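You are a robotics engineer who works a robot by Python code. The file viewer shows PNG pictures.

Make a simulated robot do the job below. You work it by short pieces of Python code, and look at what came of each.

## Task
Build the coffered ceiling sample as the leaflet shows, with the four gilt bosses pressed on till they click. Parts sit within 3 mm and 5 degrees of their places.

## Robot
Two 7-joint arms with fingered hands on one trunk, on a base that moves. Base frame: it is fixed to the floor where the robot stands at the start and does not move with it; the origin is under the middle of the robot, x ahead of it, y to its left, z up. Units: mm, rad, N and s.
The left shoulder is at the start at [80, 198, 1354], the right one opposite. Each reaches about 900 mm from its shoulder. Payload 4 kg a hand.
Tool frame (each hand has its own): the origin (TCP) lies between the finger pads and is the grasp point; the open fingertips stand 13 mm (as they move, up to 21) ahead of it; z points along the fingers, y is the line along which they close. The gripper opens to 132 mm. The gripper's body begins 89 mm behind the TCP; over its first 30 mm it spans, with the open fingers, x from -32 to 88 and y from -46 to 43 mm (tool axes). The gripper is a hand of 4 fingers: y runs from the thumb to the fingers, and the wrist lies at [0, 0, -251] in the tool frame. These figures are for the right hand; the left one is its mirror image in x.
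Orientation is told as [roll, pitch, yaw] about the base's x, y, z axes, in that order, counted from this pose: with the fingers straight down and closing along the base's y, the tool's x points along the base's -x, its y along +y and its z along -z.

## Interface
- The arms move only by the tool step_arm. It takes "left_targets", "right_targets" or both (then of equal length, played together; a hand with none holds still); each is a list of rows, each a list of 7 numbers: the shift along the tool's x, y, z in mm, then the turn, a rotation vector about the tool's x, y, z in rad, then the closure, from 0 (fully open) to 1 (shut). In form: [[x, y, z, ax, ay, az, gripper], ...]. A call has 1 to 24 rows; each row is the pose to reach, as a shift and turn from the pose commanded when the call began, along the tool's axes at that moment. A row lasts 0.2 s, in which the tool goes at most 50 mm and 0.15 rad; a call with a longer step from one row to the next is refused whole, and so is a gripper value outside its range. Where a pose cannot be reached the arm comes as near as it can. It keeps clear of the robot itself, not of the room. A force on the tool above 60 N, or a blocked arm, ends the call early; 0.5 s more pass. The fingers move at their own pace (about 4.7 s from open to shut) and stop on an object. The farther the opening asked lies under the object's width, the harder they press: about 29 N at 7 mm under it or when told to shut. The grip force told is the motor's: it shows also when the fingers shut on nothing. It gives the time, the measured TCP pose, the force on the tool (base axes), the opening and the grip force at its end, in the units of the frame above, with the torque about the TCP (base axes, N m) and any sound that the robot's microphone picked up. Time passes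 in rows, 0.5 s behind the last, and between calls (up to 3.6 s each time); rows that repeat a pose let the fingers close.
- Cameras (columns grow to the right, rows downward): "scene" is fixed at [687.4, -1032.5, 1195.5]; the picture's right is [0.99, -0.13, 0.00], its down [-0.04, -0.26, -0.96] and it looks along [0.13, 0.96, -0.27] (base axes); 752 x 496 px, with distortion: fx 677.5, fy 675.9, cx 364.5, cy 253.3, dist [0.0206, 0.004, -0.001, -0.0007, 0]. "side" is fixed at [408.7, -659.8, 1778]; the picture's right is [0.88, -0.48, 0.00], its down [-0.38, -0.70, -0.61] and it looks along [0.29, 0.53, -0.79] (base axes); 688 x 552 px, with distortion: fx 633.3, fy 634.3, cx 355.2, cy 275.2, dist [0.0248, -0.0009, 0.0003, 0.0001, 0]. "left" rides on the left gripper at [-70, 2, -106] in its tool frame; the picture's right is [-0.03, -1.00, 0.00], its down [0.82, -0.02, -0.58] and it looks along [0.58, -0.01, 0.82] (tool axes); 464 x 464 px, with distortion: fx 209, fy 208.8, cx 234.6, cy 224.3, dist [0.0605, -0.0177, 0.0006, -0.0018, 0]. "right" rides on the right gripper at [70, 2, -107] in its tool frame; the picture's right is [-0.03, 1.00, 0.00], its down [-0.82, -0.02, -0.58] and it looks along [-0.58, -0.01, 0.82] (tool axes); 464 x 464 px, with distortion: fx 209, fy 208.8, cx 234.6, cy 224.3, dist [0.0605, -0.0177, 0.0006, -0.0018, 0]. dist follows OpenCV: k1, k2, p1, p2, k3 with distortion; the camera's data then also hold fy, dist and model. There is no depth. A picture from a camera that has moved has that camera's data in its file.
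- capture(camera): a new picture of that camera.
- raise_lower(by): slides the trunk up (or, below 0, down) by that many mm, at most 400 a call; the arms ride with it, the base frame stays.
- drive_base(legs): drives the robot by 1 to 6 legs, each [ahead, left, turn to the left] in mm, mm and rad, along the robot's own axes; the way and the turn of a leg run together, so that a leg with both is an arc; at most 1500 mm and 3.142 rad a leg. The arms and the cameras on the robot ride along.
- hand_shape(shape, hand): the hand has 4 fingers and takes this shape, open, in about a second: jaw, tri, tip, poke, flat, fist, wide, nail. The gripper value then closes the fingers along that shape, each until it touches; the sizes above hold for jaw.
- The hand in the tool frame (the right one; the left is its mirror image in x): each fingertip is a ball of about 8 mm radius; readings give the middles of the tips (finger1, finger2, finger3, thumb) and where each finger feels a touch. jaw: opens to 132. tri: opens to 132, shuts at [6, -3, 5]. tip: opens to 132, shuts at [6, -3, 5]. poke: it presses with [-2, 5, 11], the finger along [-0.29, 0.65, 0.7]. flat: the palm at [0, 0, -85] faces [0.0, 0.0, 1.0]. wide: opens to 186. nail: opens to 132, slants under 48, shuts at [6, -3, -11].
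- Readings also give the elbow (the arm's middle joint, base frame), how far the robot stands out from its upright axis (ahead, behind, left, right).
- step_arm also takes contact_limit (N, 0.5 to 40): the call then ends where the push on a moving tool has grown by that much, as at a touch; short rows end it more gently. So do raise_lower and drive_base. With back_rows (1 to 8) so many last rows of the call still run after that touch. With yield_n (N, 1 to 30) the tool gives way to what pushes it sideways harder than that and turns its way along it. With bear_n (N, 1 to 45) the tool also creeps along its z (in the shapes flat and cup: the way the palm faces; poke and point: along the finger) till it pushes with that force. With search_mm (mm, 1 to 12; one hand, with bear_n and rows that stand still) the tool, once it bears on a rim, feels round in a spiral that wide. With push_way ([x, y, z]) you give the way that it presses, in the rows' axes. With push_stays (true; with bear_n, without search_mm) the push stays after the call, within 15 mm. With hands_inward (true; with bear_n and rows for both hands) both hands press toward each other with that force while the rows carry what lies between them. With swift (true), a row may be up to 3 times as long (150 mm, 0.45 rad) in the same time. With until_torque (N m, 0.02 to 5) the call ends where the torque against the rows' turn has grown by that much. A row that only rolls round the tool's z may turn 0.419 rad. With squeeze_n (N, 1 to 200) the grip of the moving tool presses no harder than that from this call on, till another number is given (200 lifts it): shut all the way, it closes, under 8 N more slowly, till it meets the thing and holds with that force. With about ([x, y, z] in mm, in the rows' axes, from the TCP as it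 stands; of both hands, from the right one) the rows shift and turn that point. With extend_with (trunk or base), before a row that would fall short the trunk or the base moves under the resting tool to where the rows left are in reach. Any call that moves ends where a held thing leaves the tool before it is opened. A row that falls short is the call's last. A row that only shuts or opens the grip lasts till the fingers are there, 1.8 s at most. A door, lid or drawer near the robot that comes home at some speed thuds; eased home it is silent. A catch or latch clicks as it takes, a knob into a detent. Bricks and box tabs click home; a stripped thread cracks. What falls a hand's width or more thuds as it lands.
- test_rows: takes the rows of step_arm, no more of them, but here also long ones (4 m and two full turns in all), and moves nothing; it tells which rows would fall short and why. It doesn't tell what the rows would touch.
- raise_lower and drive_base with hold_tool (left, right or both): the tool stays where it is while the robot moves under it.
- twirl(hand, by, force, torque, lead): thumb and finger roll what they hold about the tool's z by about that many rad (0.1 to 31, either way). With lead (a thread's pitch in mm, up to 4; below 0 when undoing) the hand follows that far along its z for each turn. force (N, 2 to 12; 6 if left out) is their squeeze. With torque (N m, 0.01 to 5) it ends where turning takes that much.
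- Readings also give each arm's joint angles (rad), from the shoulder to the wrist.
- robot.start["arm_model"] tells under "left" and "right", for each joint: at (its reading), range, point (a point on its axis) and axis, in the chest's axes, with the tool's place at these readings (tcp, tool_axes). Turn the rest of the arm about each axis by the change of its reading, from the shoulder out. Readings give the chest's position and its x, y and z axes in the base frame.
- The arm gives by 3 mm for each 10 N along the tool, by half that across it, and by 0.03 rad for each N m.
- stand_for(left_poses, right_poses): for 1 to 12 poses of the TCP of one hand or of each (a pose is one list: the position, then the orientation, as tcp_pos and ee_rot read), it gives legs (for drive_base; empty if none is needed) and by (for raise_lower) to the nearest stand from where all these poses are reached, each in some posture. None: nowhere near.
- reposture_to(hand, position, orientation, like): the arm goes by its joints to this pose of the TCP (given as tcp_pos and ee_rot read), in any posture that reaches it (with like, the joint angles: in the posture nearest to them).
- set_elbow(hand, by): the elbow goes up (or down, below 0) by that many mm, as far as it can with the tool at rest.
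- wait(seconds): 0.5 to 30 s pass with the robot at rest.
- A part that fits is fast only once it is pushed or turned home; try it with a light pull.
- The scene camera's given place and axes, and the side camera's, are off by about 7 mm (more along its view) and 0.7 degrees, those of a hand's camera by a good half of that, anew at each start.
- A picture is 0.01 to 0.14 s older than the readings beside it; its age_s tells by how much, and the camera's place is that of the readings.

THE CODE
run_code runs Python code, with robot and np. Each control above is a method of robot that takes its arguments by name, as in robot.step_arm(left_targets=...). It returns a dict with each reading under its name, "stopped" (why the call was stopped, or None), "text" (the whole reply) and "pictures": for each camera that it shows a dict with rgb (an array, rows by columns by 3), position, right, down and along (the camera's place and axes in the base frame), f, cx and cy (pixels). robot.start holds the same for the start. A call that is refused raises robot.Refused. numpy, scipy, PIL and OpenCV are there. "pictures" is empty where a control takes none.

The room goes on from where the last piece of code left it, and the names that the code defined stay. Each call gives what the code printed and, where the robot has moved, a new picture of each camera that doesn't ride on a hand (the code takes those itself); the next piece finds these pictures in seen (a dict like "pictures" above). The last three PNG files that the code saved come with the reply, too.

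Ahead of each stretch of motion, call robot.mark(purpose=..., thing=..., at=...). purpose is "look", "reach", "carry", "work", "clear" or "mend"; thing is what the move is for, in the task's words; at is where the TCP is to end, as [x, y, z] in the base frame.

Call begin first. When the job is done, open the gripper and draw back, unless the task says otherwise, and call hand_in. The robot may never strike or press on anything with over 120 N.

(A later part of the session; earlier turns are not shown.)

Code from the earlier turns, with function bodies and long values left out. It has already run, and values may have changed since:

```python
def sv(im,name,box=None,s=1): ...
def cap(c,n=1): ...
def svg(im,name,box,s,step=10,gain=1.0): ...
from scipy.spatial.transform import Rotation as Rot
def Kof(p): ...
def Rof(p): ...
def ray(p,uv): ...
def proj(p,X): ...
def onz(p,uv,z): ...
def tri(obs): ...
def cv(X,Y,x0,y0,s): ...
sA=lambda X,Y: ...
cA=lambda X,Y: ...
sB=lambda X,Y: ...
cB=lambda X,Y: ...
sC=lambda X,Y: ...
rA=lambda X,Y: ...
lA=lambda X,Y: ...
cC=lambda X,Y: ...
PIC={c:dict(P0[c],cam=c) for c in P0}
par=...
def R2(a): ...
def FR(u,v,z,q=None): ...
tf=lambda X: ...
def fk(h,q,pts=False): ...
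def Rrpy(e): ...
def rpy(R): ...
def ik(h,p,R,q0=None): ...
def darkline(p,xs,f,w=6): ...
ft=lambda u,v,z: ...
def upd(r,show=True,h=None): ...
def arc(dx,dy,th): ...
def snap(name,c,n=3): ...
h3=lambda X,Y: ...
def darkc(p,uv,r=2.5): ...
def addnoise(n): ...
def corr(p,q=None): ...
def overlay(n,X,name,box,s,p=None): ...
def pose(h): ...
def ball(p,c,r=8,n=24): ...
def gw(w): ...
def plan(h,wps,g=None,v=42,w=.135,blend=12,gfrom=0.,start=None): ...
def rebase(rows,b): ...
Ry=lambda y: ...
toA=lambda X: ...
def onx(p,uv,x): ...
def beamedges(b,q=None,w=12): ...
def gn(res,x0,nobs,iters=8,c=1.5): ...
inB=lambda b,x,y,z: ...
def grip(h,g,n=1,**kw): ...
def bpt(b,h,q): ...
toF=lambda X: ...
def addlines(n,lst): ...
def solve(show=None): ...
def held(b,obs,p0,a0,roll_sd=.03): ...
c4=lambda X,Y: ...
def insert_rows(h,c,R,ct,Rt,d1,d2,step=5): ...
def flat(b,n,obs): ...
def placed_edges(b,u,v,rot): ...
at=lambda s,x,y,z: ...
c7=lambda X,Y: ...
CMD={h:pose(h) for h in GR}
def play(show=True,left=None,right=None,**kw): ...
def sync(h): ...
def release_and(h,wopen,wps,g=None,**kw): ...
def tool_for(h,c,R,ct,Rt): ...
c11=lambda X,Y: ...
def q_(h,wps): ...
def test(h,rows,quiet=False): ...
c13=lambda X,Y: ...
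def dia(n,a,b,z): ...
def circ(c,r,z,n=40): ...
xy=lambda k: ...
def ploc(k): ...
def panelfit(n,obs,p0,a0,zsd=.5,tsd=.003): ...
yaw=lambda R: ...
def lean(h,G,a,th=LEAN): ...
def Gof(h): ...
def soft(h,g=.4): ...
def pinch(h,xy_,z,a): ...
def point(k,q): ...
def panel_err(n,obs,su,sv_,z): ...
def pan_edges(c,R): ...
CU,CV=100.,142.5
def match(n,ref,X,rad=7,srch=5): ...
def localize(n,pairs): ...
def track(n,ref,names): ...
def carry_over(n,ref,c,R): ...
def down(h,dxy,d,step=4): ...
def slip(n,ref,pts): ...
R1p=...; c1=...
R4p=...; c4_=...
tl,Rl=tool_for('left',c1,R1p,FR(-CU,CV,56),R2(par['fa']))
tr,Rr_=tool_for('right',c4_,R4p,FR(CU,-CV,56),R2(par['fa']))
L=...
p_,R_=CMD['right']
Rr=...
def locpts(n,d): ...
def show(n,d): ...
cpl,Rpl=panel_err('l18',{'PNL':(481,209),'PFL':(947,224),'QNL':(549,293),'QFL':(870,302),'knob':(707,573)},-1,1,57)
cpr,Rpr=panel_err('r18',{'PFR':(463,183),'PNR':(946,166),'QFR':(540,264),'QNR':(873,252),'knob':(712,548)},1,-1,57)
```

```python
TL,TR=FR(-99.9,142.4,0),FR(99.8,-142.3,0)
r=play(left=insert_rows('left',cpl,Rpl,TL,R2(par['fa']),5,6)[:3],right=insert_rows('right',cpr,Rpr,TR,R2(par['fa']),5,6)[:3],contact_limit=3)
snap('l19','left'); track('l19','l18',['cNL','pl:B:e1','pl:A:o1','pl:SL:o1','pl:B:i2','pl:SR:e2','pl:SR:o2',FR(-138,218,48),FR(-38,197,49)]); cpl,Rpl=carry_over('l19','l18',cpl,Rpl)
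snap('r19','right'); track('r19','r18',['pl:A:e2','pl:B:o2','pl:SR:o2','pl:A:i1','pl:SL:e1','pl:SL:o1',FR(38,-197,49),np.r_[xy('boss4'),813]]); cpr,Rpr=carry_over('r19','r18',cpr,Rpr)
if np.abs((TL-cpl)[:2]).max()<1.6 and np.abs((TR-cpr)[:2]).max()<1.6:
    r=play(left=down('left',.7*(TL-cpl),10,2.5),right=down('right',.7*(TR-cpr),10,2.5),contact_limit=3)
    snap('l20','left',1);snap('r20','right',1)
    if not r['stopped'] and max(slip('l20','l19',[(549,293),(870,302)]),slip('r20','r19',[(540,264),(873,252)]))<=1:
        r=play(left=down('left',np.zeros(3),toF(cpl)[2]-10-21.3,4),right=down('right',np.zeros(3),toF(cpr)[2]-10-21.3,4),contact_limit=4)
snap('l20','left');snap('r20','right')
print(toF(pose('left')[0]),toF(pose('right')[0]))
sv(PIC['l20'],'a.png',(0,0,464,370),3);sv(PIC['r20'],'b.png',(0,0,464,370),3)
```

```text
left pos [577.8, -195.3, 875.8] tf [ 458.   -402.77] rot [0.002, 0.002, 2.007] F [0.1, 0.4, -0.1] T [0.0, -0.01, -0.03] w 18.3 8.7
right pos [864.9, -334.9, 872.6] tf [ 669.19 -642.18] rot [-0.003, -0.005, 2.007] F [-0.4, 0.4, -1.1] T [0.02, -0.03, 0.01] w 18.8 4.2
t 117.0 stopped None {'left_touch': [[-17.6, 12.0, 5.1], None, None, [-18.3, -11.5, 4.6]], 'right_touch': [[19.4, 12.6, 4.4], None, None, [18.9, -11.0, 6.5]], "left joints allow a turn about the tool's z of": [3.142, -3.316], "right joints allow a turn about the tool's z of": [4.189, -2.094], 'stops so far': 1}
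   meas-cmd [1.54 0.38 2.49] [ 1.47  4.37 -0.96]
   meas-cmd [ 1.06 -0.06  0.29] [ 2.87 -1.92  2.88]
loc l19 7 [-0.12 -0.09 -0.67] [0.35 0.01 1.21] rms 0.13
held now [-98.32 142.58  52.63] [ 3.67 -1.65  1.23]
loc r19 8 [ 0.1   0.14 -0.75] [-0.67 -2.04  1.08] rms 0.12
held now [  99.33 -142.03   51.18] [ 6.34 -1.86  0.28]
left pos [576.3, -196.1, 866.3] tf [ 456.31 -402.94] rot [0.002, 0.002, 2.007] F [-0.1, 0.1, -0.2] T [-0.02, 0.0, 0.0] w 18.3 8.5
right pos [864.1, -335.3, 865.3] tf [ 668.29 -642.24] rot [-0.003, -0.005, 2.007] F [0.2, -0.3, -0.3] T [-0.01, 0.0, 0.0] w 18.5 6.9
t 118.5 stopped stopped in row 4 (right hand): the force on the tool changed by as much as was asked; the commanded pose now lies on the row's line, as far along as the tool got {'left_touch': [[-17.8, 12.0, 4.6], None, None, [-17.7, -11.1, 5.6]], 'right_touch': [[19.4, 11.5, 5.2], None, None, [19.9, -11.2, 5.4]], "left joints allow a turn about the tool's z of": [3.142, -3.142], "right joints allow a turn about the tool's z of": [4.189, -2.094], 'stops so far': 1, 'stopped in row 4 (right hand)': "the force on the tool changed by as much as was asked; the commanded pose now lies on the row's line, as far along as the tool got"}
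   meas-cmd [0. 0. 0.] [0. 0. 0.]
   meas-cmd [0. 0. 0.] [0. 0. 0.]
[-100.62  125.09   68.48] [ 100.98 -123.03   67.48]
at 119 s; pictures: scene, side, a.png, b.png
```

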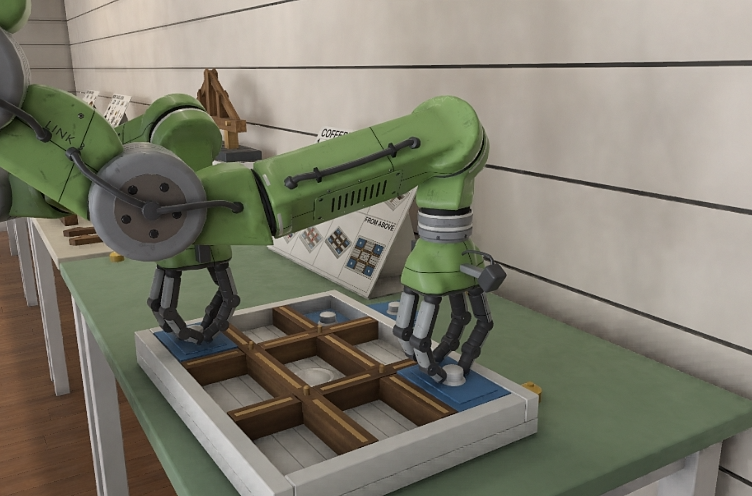

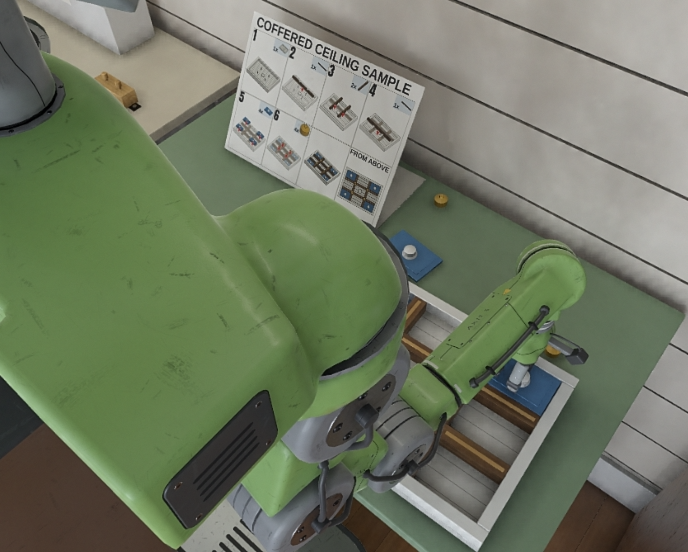

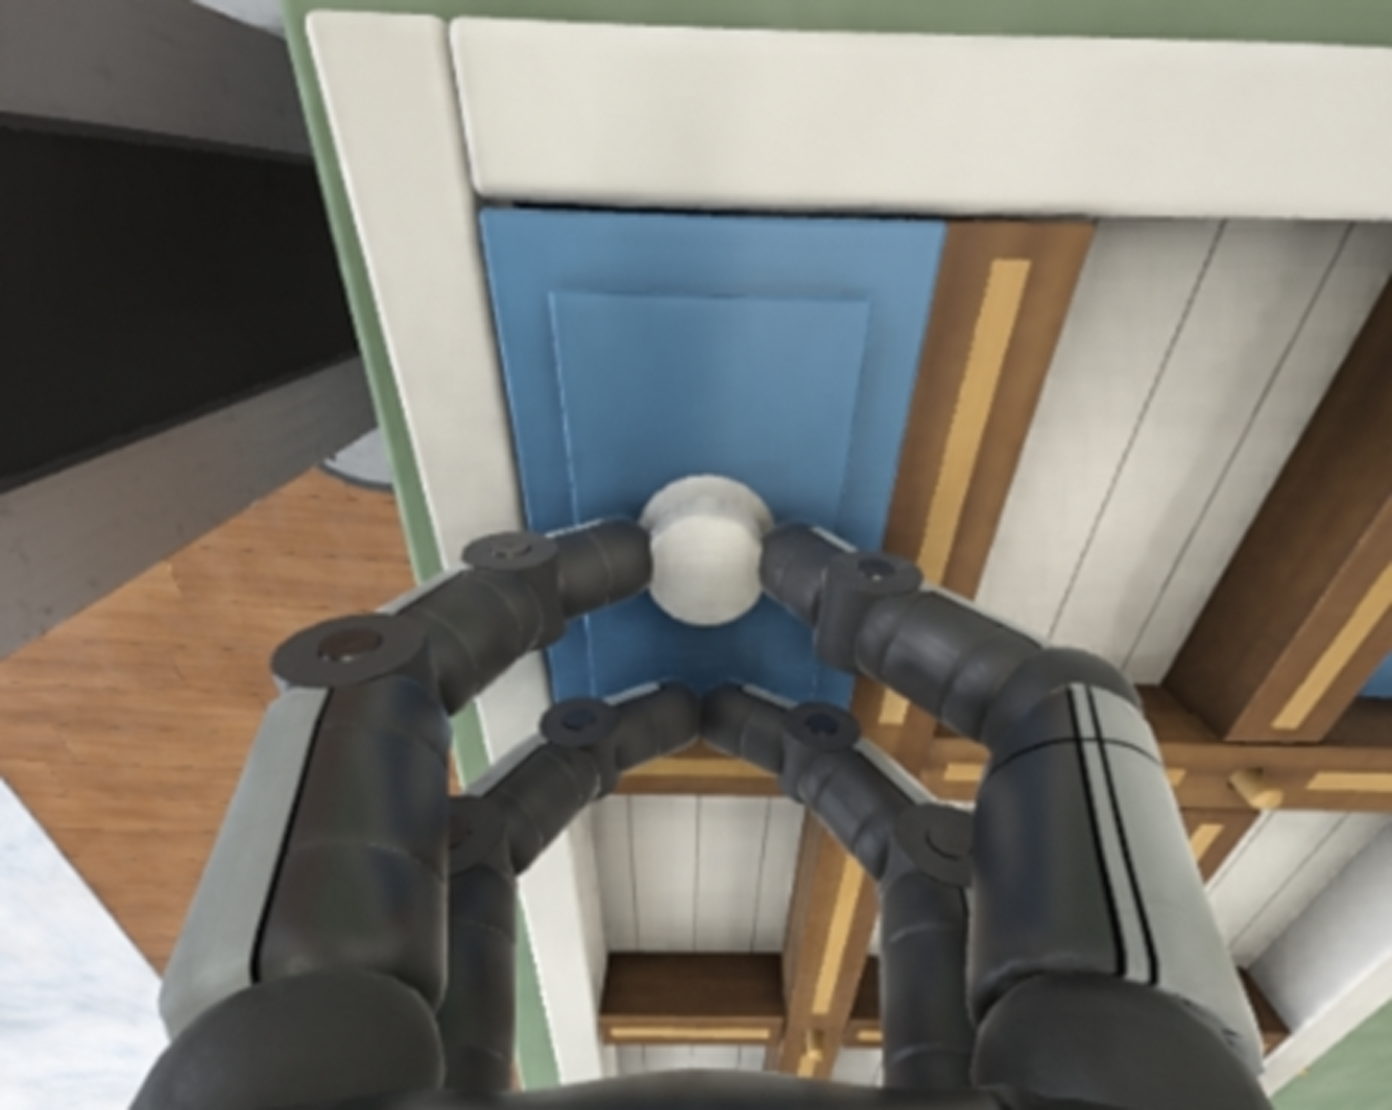

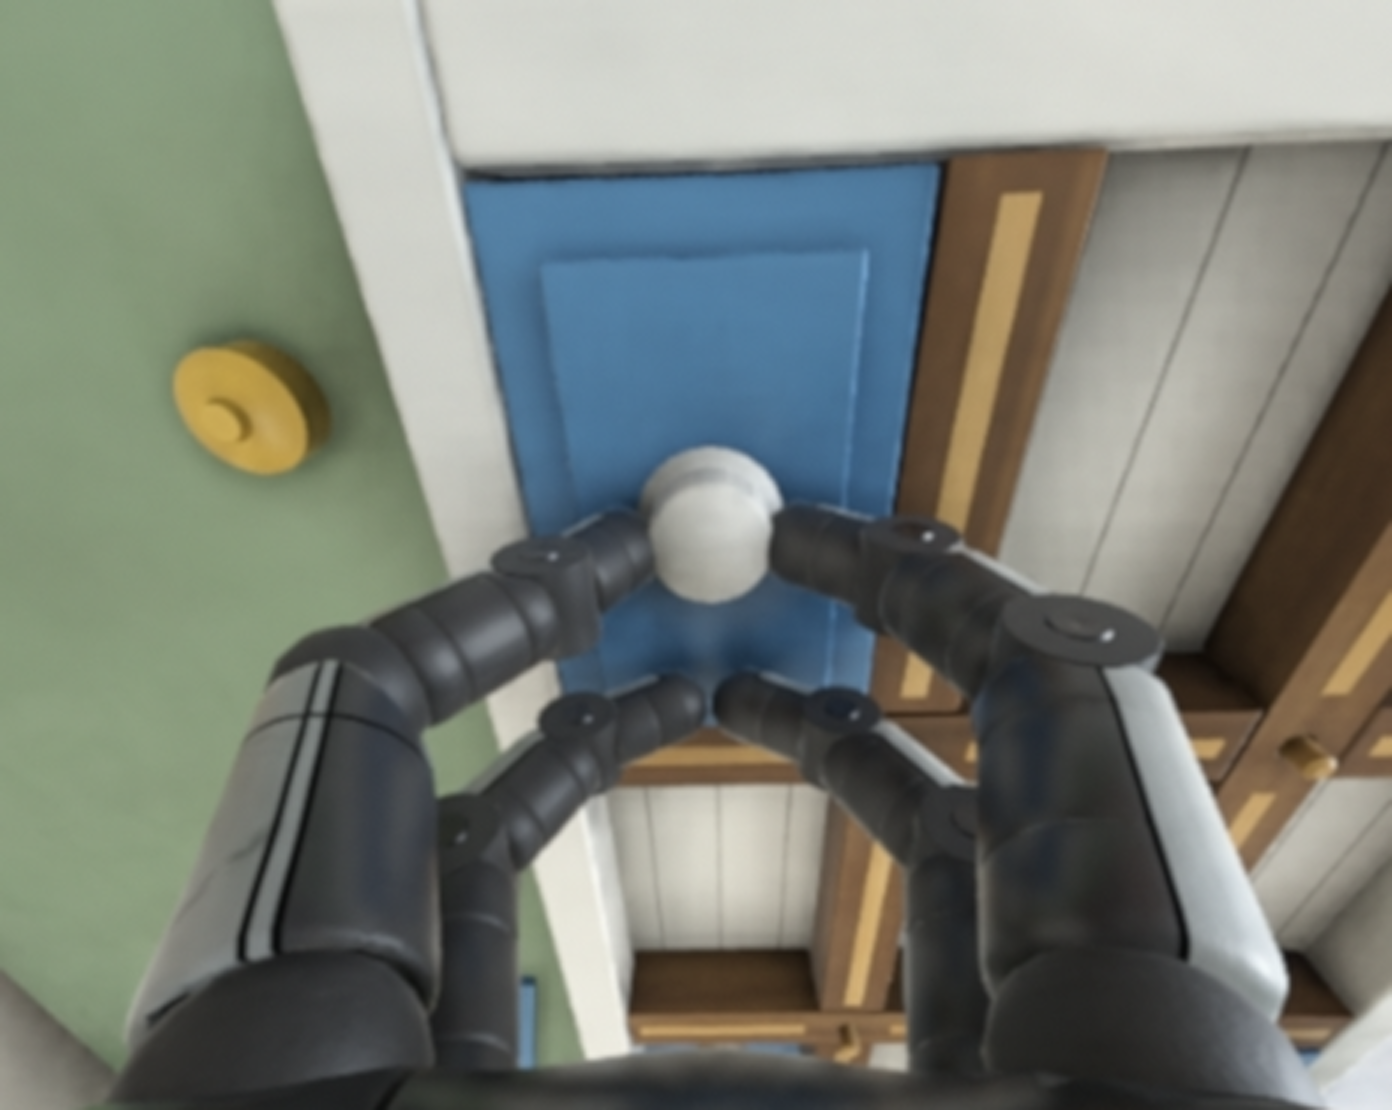

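```python
track('r20','r19',['pl:A:e2','pl:B:o2','pl:A:i1','pl:SL:e1','pl:SL:o1','pl:A:o2',FR(38,-197,49),np.r_[xy('boss4'),813]]); c_,R__=carry_over('r20','r19',cpr,Rpr)
c,R=panelfit('r20',{'PFR':(464,184),'PNR':(939,164),'QFR':(540,264),'QNR':(867,250),'knob':(712,546)},c_,par['fa'],1,.05); print(toF(c))
snap('c20','scene'); overlay('c20',pan_edges(c_,R__),'b.png',(380,345,530,425),9)
sv(PIC['r20'],'a.png',(180,200,320,270),9)
track('l20','l19',['pl:B:e1','pl:A:o1','pl:SL:o1','pl:B:i2','pl:B:o1',FR(-38,197,49)]); cl_,_=carry_over('l20','l19',cpl,Rpl)
```

```text
loc r20 8 [-0.08 -0.24  0.69] [-0.72 -0.32  0.6 ] rms 0.09
held now [  99.71 -142.06   43.6 ] [ 6.62 -1.09  0.38]
shift [ 0.14  0.16 -0.33] rot [34.49 -7.62  6.27] in tool [19.06  1.12 24.12] res [-0.02  0.13 -0.02 -0.16 -0.07 -0.24  0.08  0.23  0.03  0.09 -0.33  0.69 -0.15]
[  99.9  -141.97   43.27]
loc l20 6 [0.72 1.03 0.21] [ 0.26 -0.64  0.44] rms 0.67
held now [-100.11  142.7    44.73] [ 4.23 -1.67  0.73]
at 119 s; pictures: b.png, a.png
```

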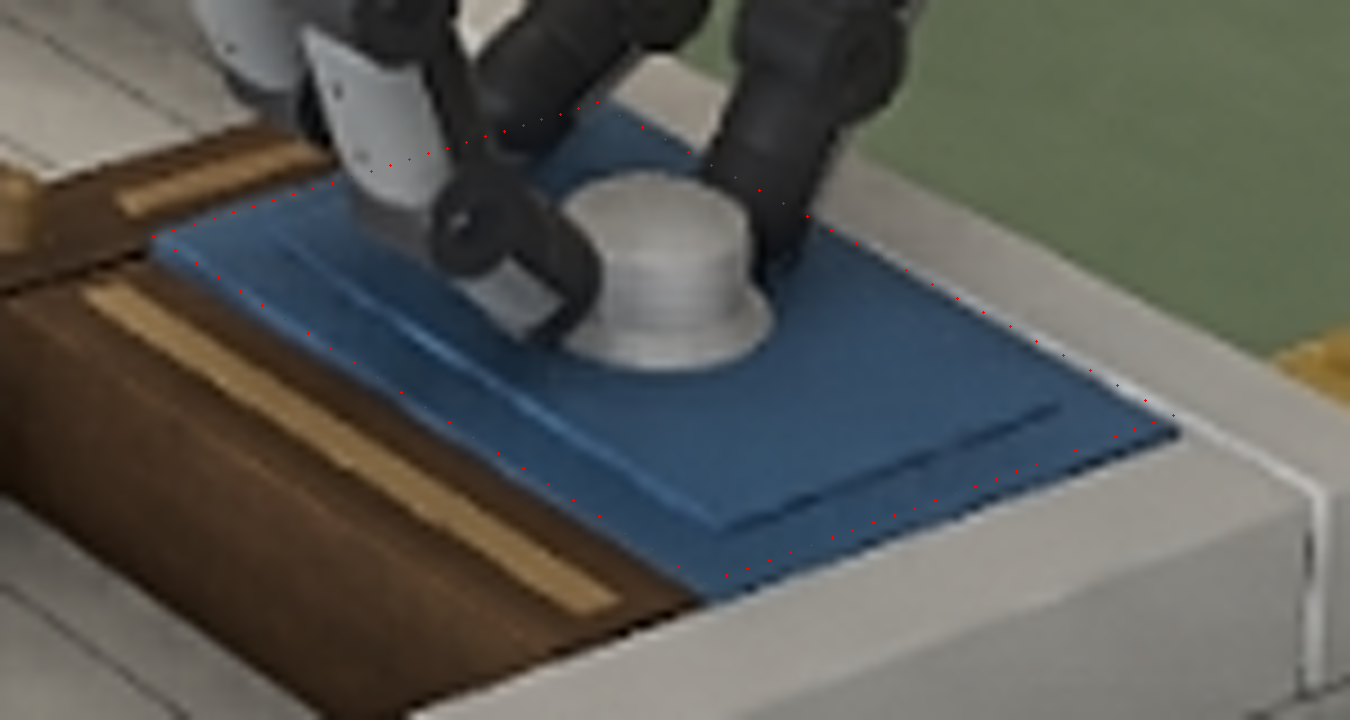

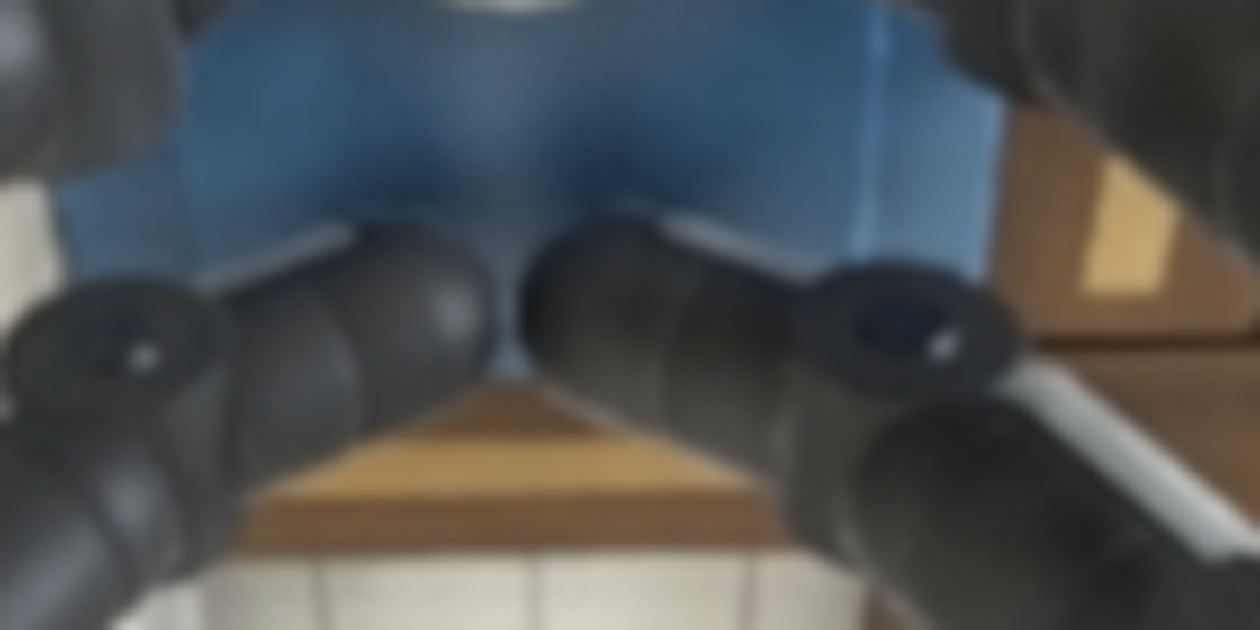

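```python
Rr=insert_rows('right',c,R,FR(100,-142.9,0),R2(par['fa'])@Rot.from_rotvec([.008,0,0]).as_matrix(),3,22.3,4)
L=down('left',np.zeros(3),23.5,23.6/len(Rr))
r=play(left=L,right=Rr,contact_limit=4)
snap('l21','left');snap('r21','right')
print(toF(pose('left')[0]),toF(pose('right')[0]))
sv(PIC['l21'],'a.png',(0,0,464,370),3);sv(PIC['r21'],'b.png',(0,0,464,370),3)
```

```text
left pos [576.4, -196.0, 844.9] tf [ 456.44 -402.88] rot [0.004, 0.001, 2.007] F [1.1, 0.6, 3.2] T [0.01, 0.12, 0.03] w 18.9 9.0
right pos [865.1, -335.0, 844.9] tf [ 669.33 -642.35] rot [0.007, 0.022, 2.001] F [1.4, -0.2, 1.1] T [-0.1, 0.1, 0.02] w 18.5 5.9
t 120.6 stopped None {'left_touch': [[-18.0, 11.3, 5.2], None, None, [-17.9, -11.9, 4.8]], 'right_touch': [[19.4, 12.3, 4.9], None, None, [19.2, -11.3, 6.1]], "left joints allow a turn about the tool's z of": [3.142, -2.967], "right joints allow a turn about the tool's z of": [4.014, -2.094], 'stops so far': 1}
   meas-cmd [0.1 0.1 2.1] [ 0.06  2.24 -0.  ]
   meas-cmd [0.51 0.41 2.42] [-1.46  2.06  0.13]
[-100.48  125.14   47.08] [ 102.02 -123.18   47.08]
at 121 s; pictures: scene, side, a.png, b.png
```

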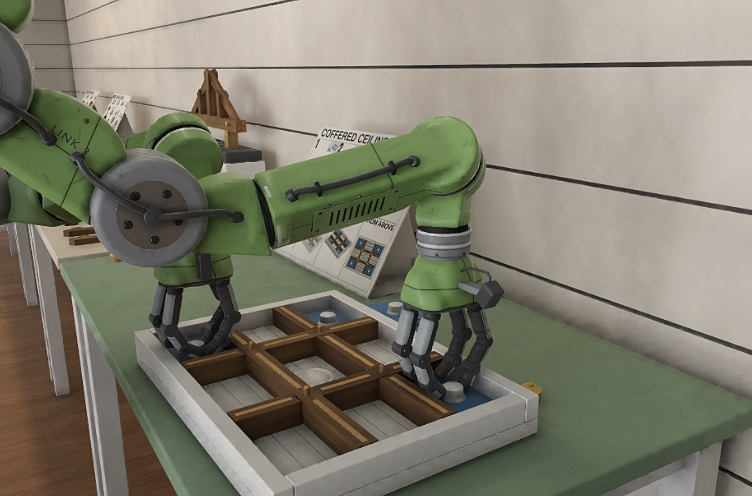

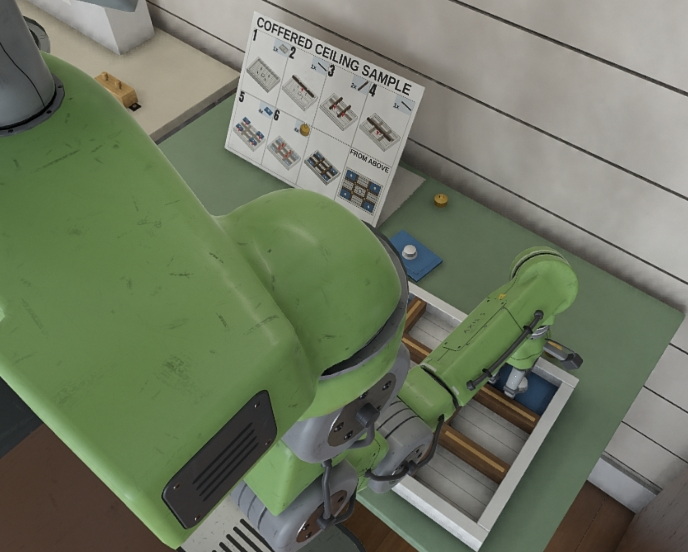

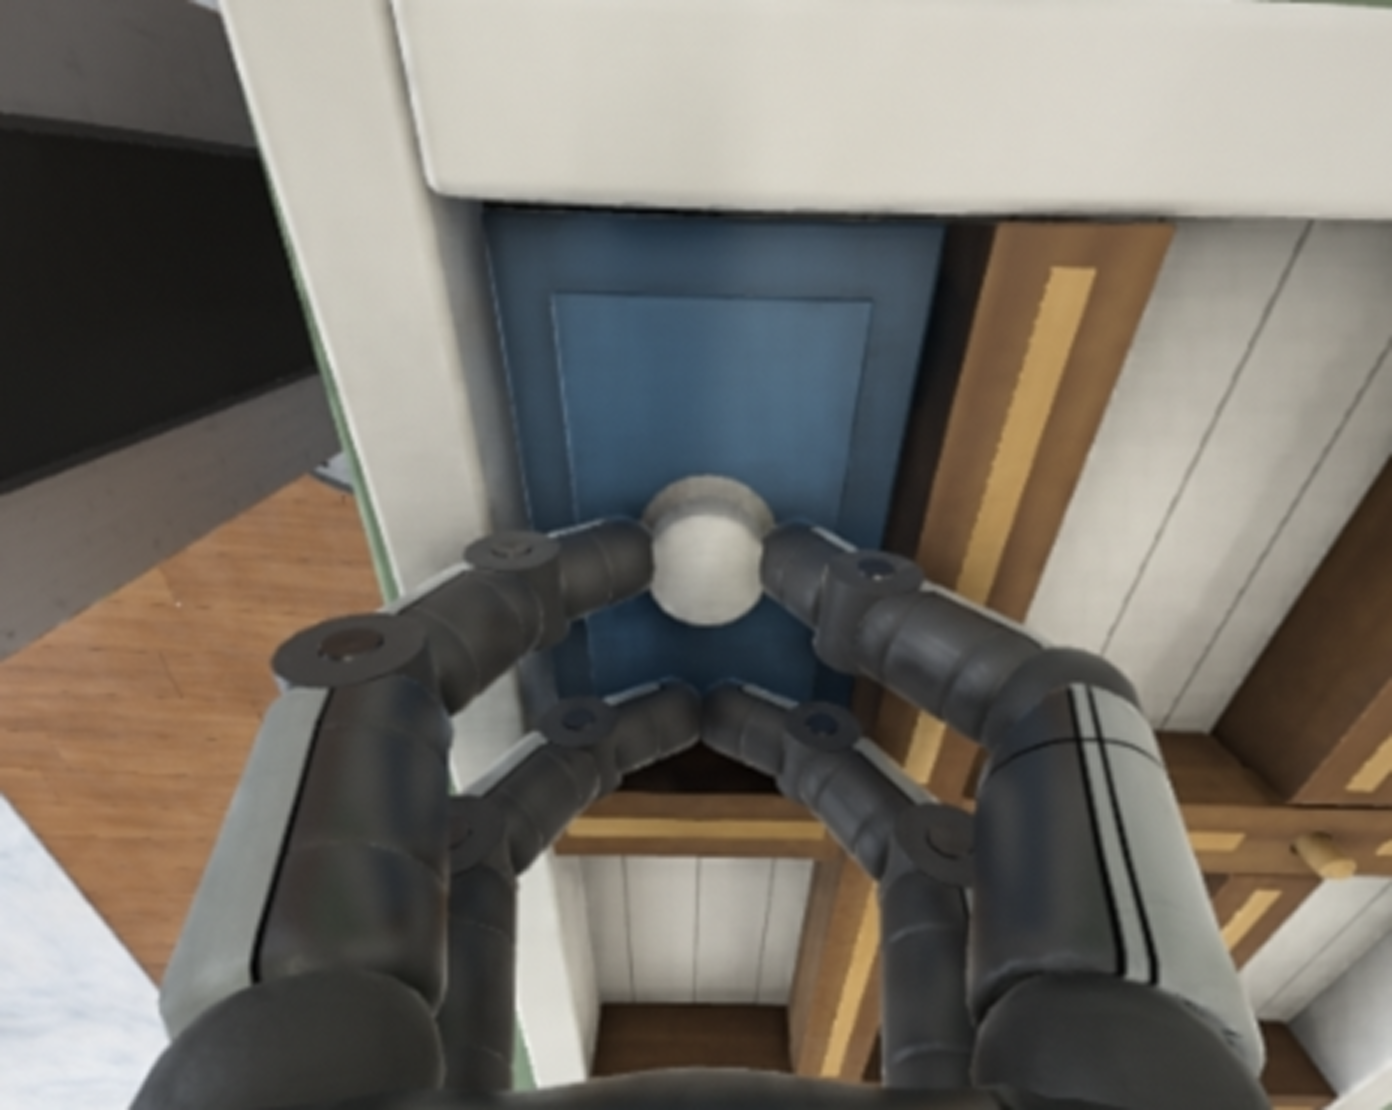

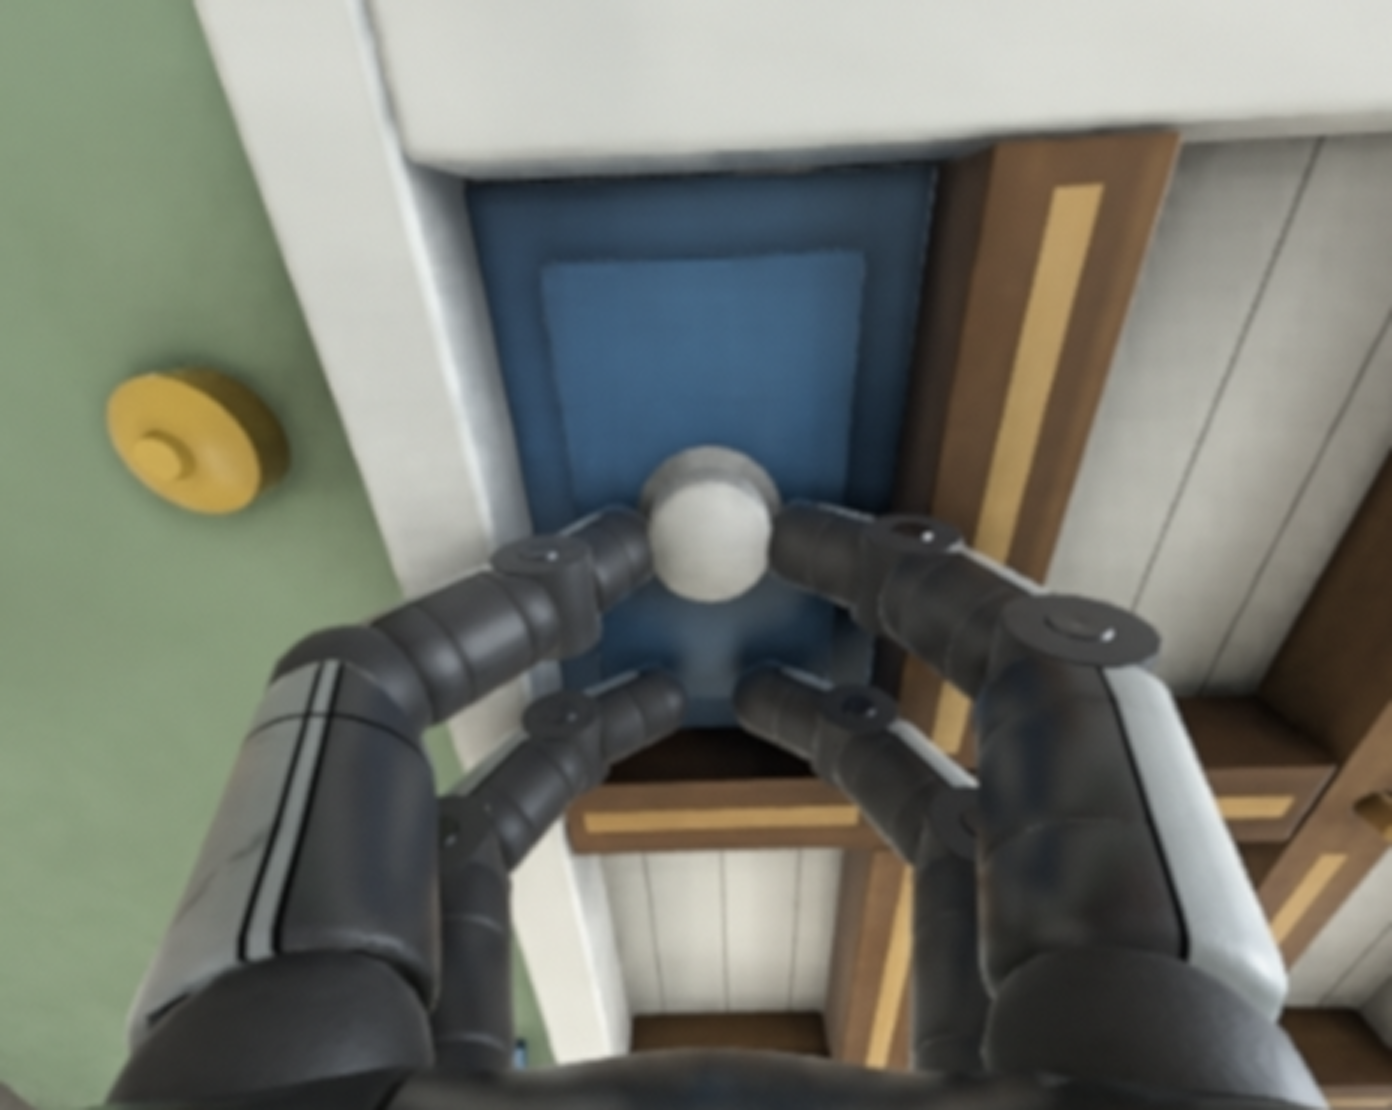

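```python
robot.mark(purpose='clear',thing='second and third blue panels',at=[865,-335,890])
rel=[[0,0,-1,0,0,0,gw(26)],[0,0,-1.5,0,0,0,gw(26)],[0,0,-2,0,0,0,gw(26)],[0,0,-3,0,0,0,gw(26)],[0,0,-6,0,0,0,gw(26)],[0,0,-12,0,0,0,gw(26)]]
rel=[[0,0,0,0,0,0,gw(25.5)],[0,0,-2,0,0,0,gw(25.5)],[0,0,-6,0,0,0,gw(25.5)],[0,0,-13,0,0,0,gw(25.5)]]
r=play(left=rel,right=rel)
snap('l22','left');snap('r22','right')
def cage(xy_,z,a): return np.r_[xy_[:2],z],Ry(a+np.pi/2)
if 'left_touch' not in r and 'right_touch' not in r:
    soft('left'); soft('right'); c3,a3=xy('knob3'),par['P3a']; b1=xy('boss1')
    p_,R_=CMD['left']; L=plan('left',[(p_+[0,0,35],R_),(ft(595,-200,892),R_),(ft(560,60,885),R_),cage(b1+ft(8,-25,0)[:2],865,par['fa']),cage(b1,842,par['fa'])],g=gw(28),gfrom=20,v=44,blend=14,start=CMD['left'])
    p_,R_=CMD['right']; Rr=plan('right',[(p_+[0,0,35],R_),pinch('right',c3+ft(-15,-30,0)[:2],880,a3),pinch('right',c3,838,a3)],g=gw(33),gfrom=20,v=24,blend=10,start=CMD['right'])
    if all(['every row' in test('left',L+[L[-1][:2]+[L[-1][2]+28]+L[-1][3:]]),'every row' in test('right',Rr+[Rr[-1][:2]+[Rr[-1][2]+18]+Rr[-1][3:]])]):
        robot.mark(purpose='reach',thing='fourth blue panel',at=list(map(float,pinch('right',c3,822,a3)[0])))
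        play(left=L,right=Rr)
        snap('l23','left'); sv(PIC['l23'],'a.png',(0,0,464,370),3)
        snap('r23','right'); sv(PIC['r23'],'b.png',(0,0,464,370),3)
```

```text
left pos [575.7, -196.3, 857.8] tf [ 455.68 -402.89] rot [0.002, 0.002, 2.007] F [0.3, -0.6, 0.1] T [-0.03, 0.0, -0.03] w 24.2 0.1
right pos [864.6, -334.9, 856.4] tf [ 668.91 -642.07] rot [0.007, 0.021, 1.998] F [-0.7, 0.4, 0.0] T [0.02, -0.02, -0.02] w 25.0 0.0
t 122.5 stopped None {"left joints allow a turn about the tool's z of": [3.142, -3.142], "right joints allow a turn about the tool's z of": [4.189, -2.094], 'stops so far': 1}
   meas-cmd [-0.61 -0.23  2.  ] [0. 0. 0.]
   meas-cmd [0.07 0.23 0.92] [-0.55  2.48 -2.87]
21 every row is in reach
20 every row is in reach
left pos [343.8, 416.0, 838.7] tf [477.5  251.49] rot [0.002, 0.002, 2.007] F [0.5, -0.4, 0.3] T [0.01, 0.02, 0.03] w 26.4 0.0
right pos [862.1, 4.3, 837.0] tf [ 797.25 -328.07] rot [0.003, 0.003, 1.846] F [-0.3, 0.0, -0.3] T [0.0, -0.03, -0.02] w 32.5 0.0
t 127.6 stopped None {"left joints allow a turn about the tool's z of": [1.222, -4.887], "right joints allow a turn about the tool's z of": [2.967, -3.142], 'stops so far': 1}
   meas-cmd [-1.4   0.15 -3.3 ] [-2.66  0.97 -1.77]
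   meas-cmd [-0.96  0.3  -1.  ] [-3.7   2.08  4.39]
at 128 s; pictures: scene, side, a.png, b.png
```

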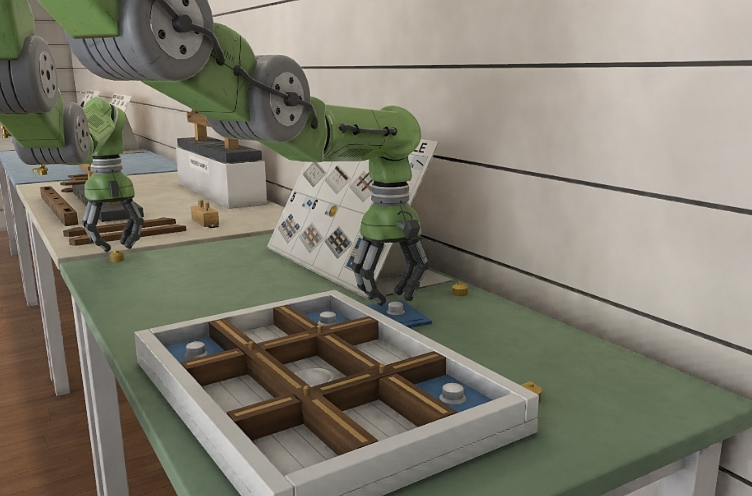

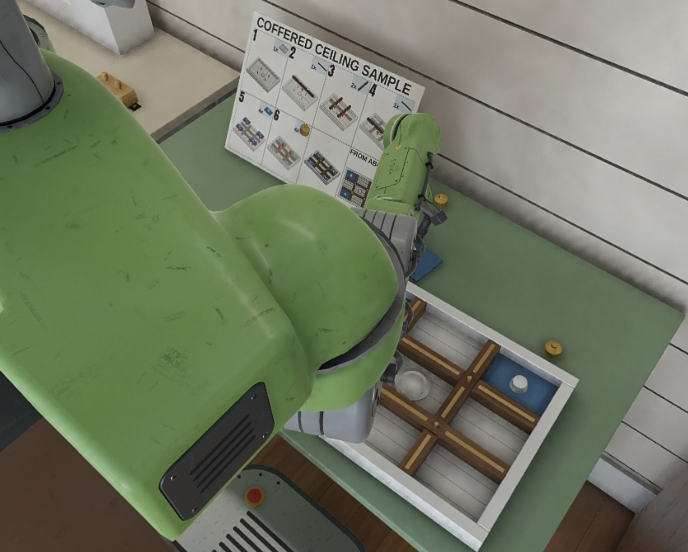

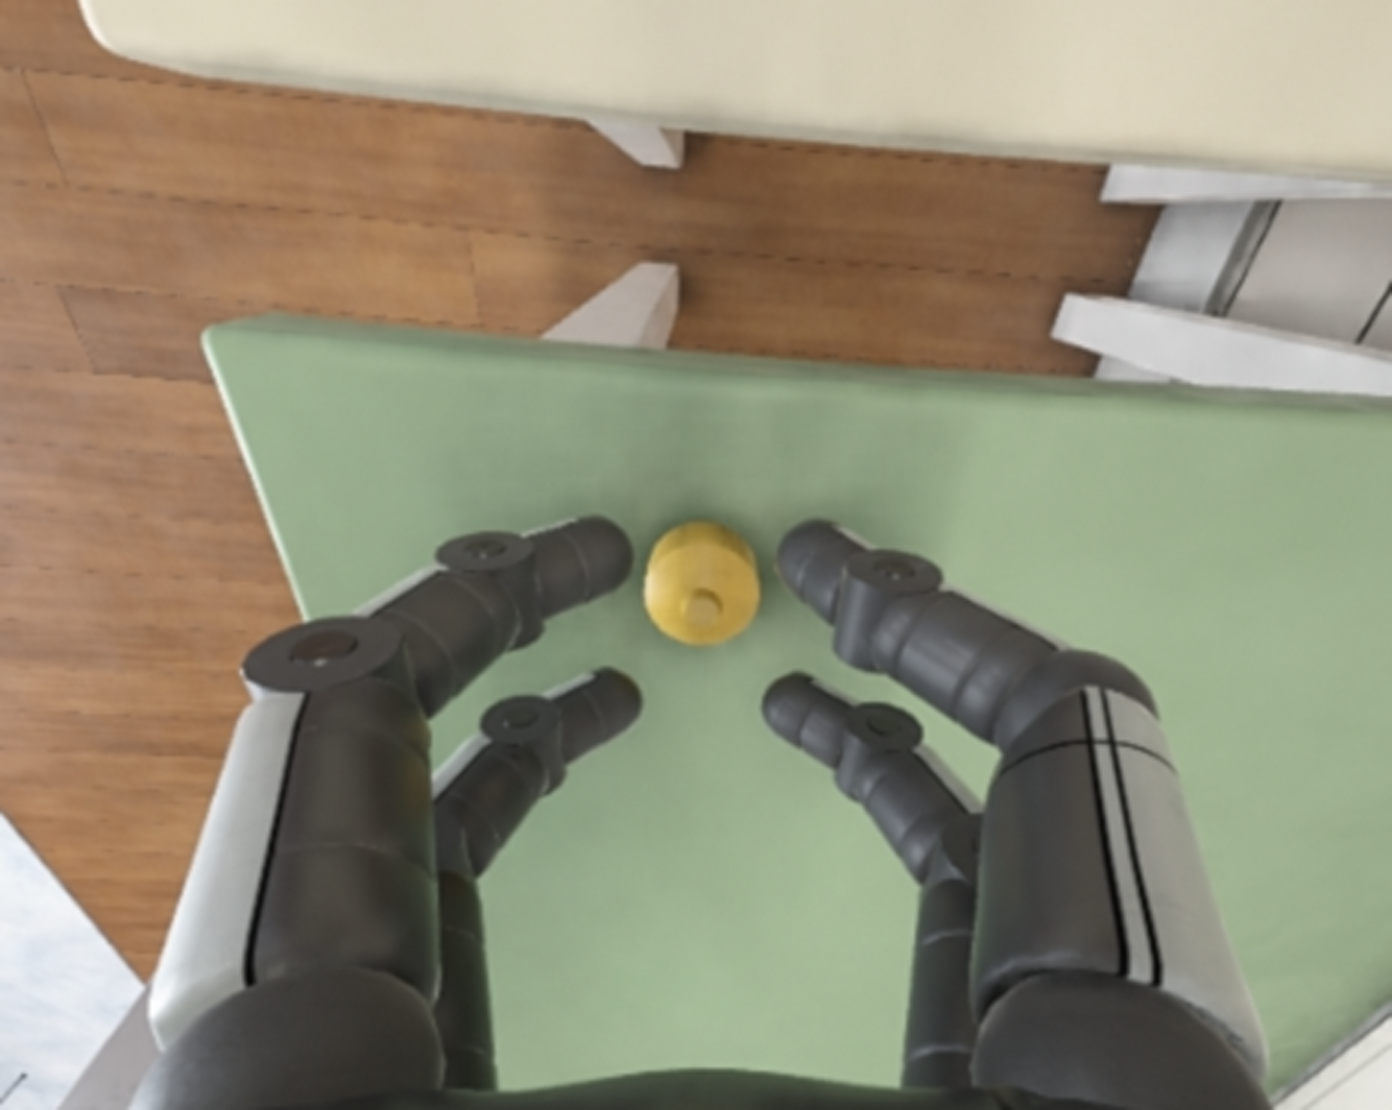

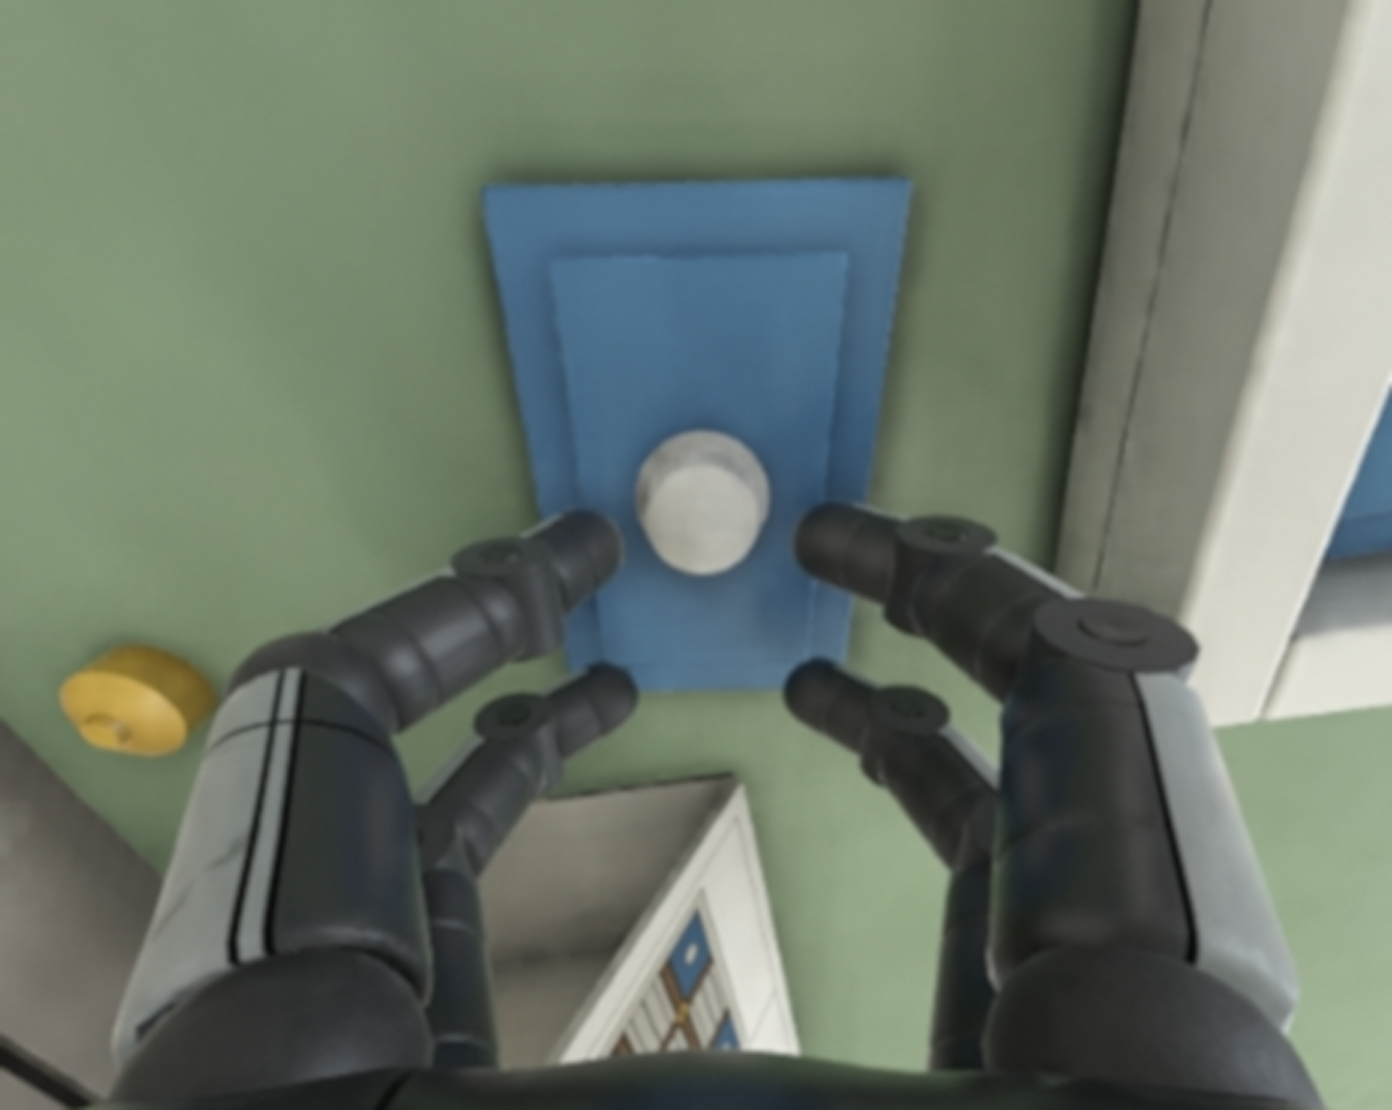

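```python
c3,R3p=panelfit('r23',{'PFR':(483,186),'PNR':(912,178),'QFR':(550,260),'QNR':(848,253),'knob':(703,520)},np.r_[xy('knob3'),par['zt']],par['P3a'],1,.001)
soft('right',.6)
r=play(right=plan('right',[pinch('right',c3,c3[2]+23.2,yaw(R3p))],v=5,start=CMD['right']),contact_limit=4)
r=grip('right',gw(15.5),1,squeeze_n=9)
snap('r24','right'); sv(PIC['r24'],'b.png',(0,0,464,370),3)
tr,Rr_=tool_for('right',c3,R3p,FR(-CU,-CV,56),R2(par['fa']))
p_,R_=CMD['right']; Rr=plan('right',[(p_+[0,0,52],R_),(p_+ft(-30,-30,70),R_),(tr+ft(18,22,12),Rr_),(tr,Rr_)],v=30,blend=8,start=CMD['right'])
test('right',Rr+[Rr[-1][:2]+[Rr[-1][2]+36]+Rr[-1][3:]])
for du,dv in((-20,0),(0,-25),(-20,-40)):
    t2=tr+ft(du,dv,0); test('right',plan('right',[(p_+[0,0,52],R_),(p_+ft(-30,-30,70),R_),(t2+ft(18,22,12),Rr_),(t2,Rr_)],v=30,blend=8,start=CMD['right']))
```

```text
shift [-0.42 -0.4   0.79] rot [-0.04  0.04 -7.02] in tool [18.7  -0.37 38.45] res [ 0.18 -0.28 -0.34 -0.59  0.74 -0.52 -1.06  0.64  0.57  0.79  0.79 -0.04  0.04]
right pos [863.0, 3.8, 822.9] tf [ 797.89 -328.88] rot [0.001, 0.001, 1.836] F [0.2, -0.2, 1.2] T [0.04, -0.01, 0.03] w 32.3 0.0
t 129.1 stopped None {'right_touch': [None, [-20.0, 24.6, 14.9], [-19.3, -22.8, 14.1], None], "right joints allow a turn about the tool's z of": [2.793, -3.142], 'stops so far': 1}
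   meas-cmd [0.24 0.16 1.09] [-1.23  0.7   1.42]
right pos [863.8, 3.2, 822.2] tf [ 798.39 -329.74] rot [0.001, 0.003, 1.836] F [0.4, 0.7, 1.8] T [0.01, -0.09, 0.02] w 19.3 8.8
t 130.3 stopped None {'left_mean force': [0.22, -0.05, -0.19], 'right_mean force': [0.37, 0.27, 1.57], 'right_touch': [[18.0, 12.0, 4.8], None, None, [18.6, -13.6, 7.0]], "right joints allow a turn about the tool's z of": [2.793, -3.142], 'stops so far': 1}
   meas-cmd [ 1.04 -0.44  0.39] [-3.16  0.18  1.42]
21 every row is in reach
20 right hand would fall short: row 19, 20 (row 19: the arm would meet the robot's body; short by 8.0 mm and 0.0 rad; no clear posture reaches the last pose from here; it does with the base 71.0 mm ahead and 71.0 to the left; it does with the tool turned by [-0.244, -0.105, 0.0] rad about the base axes; with extend_with the robot looks for a place from which the rows are in reach)
20 every row is in reach
21 every row is in reach
at 130 s; pictures: scene, side, b.png
```

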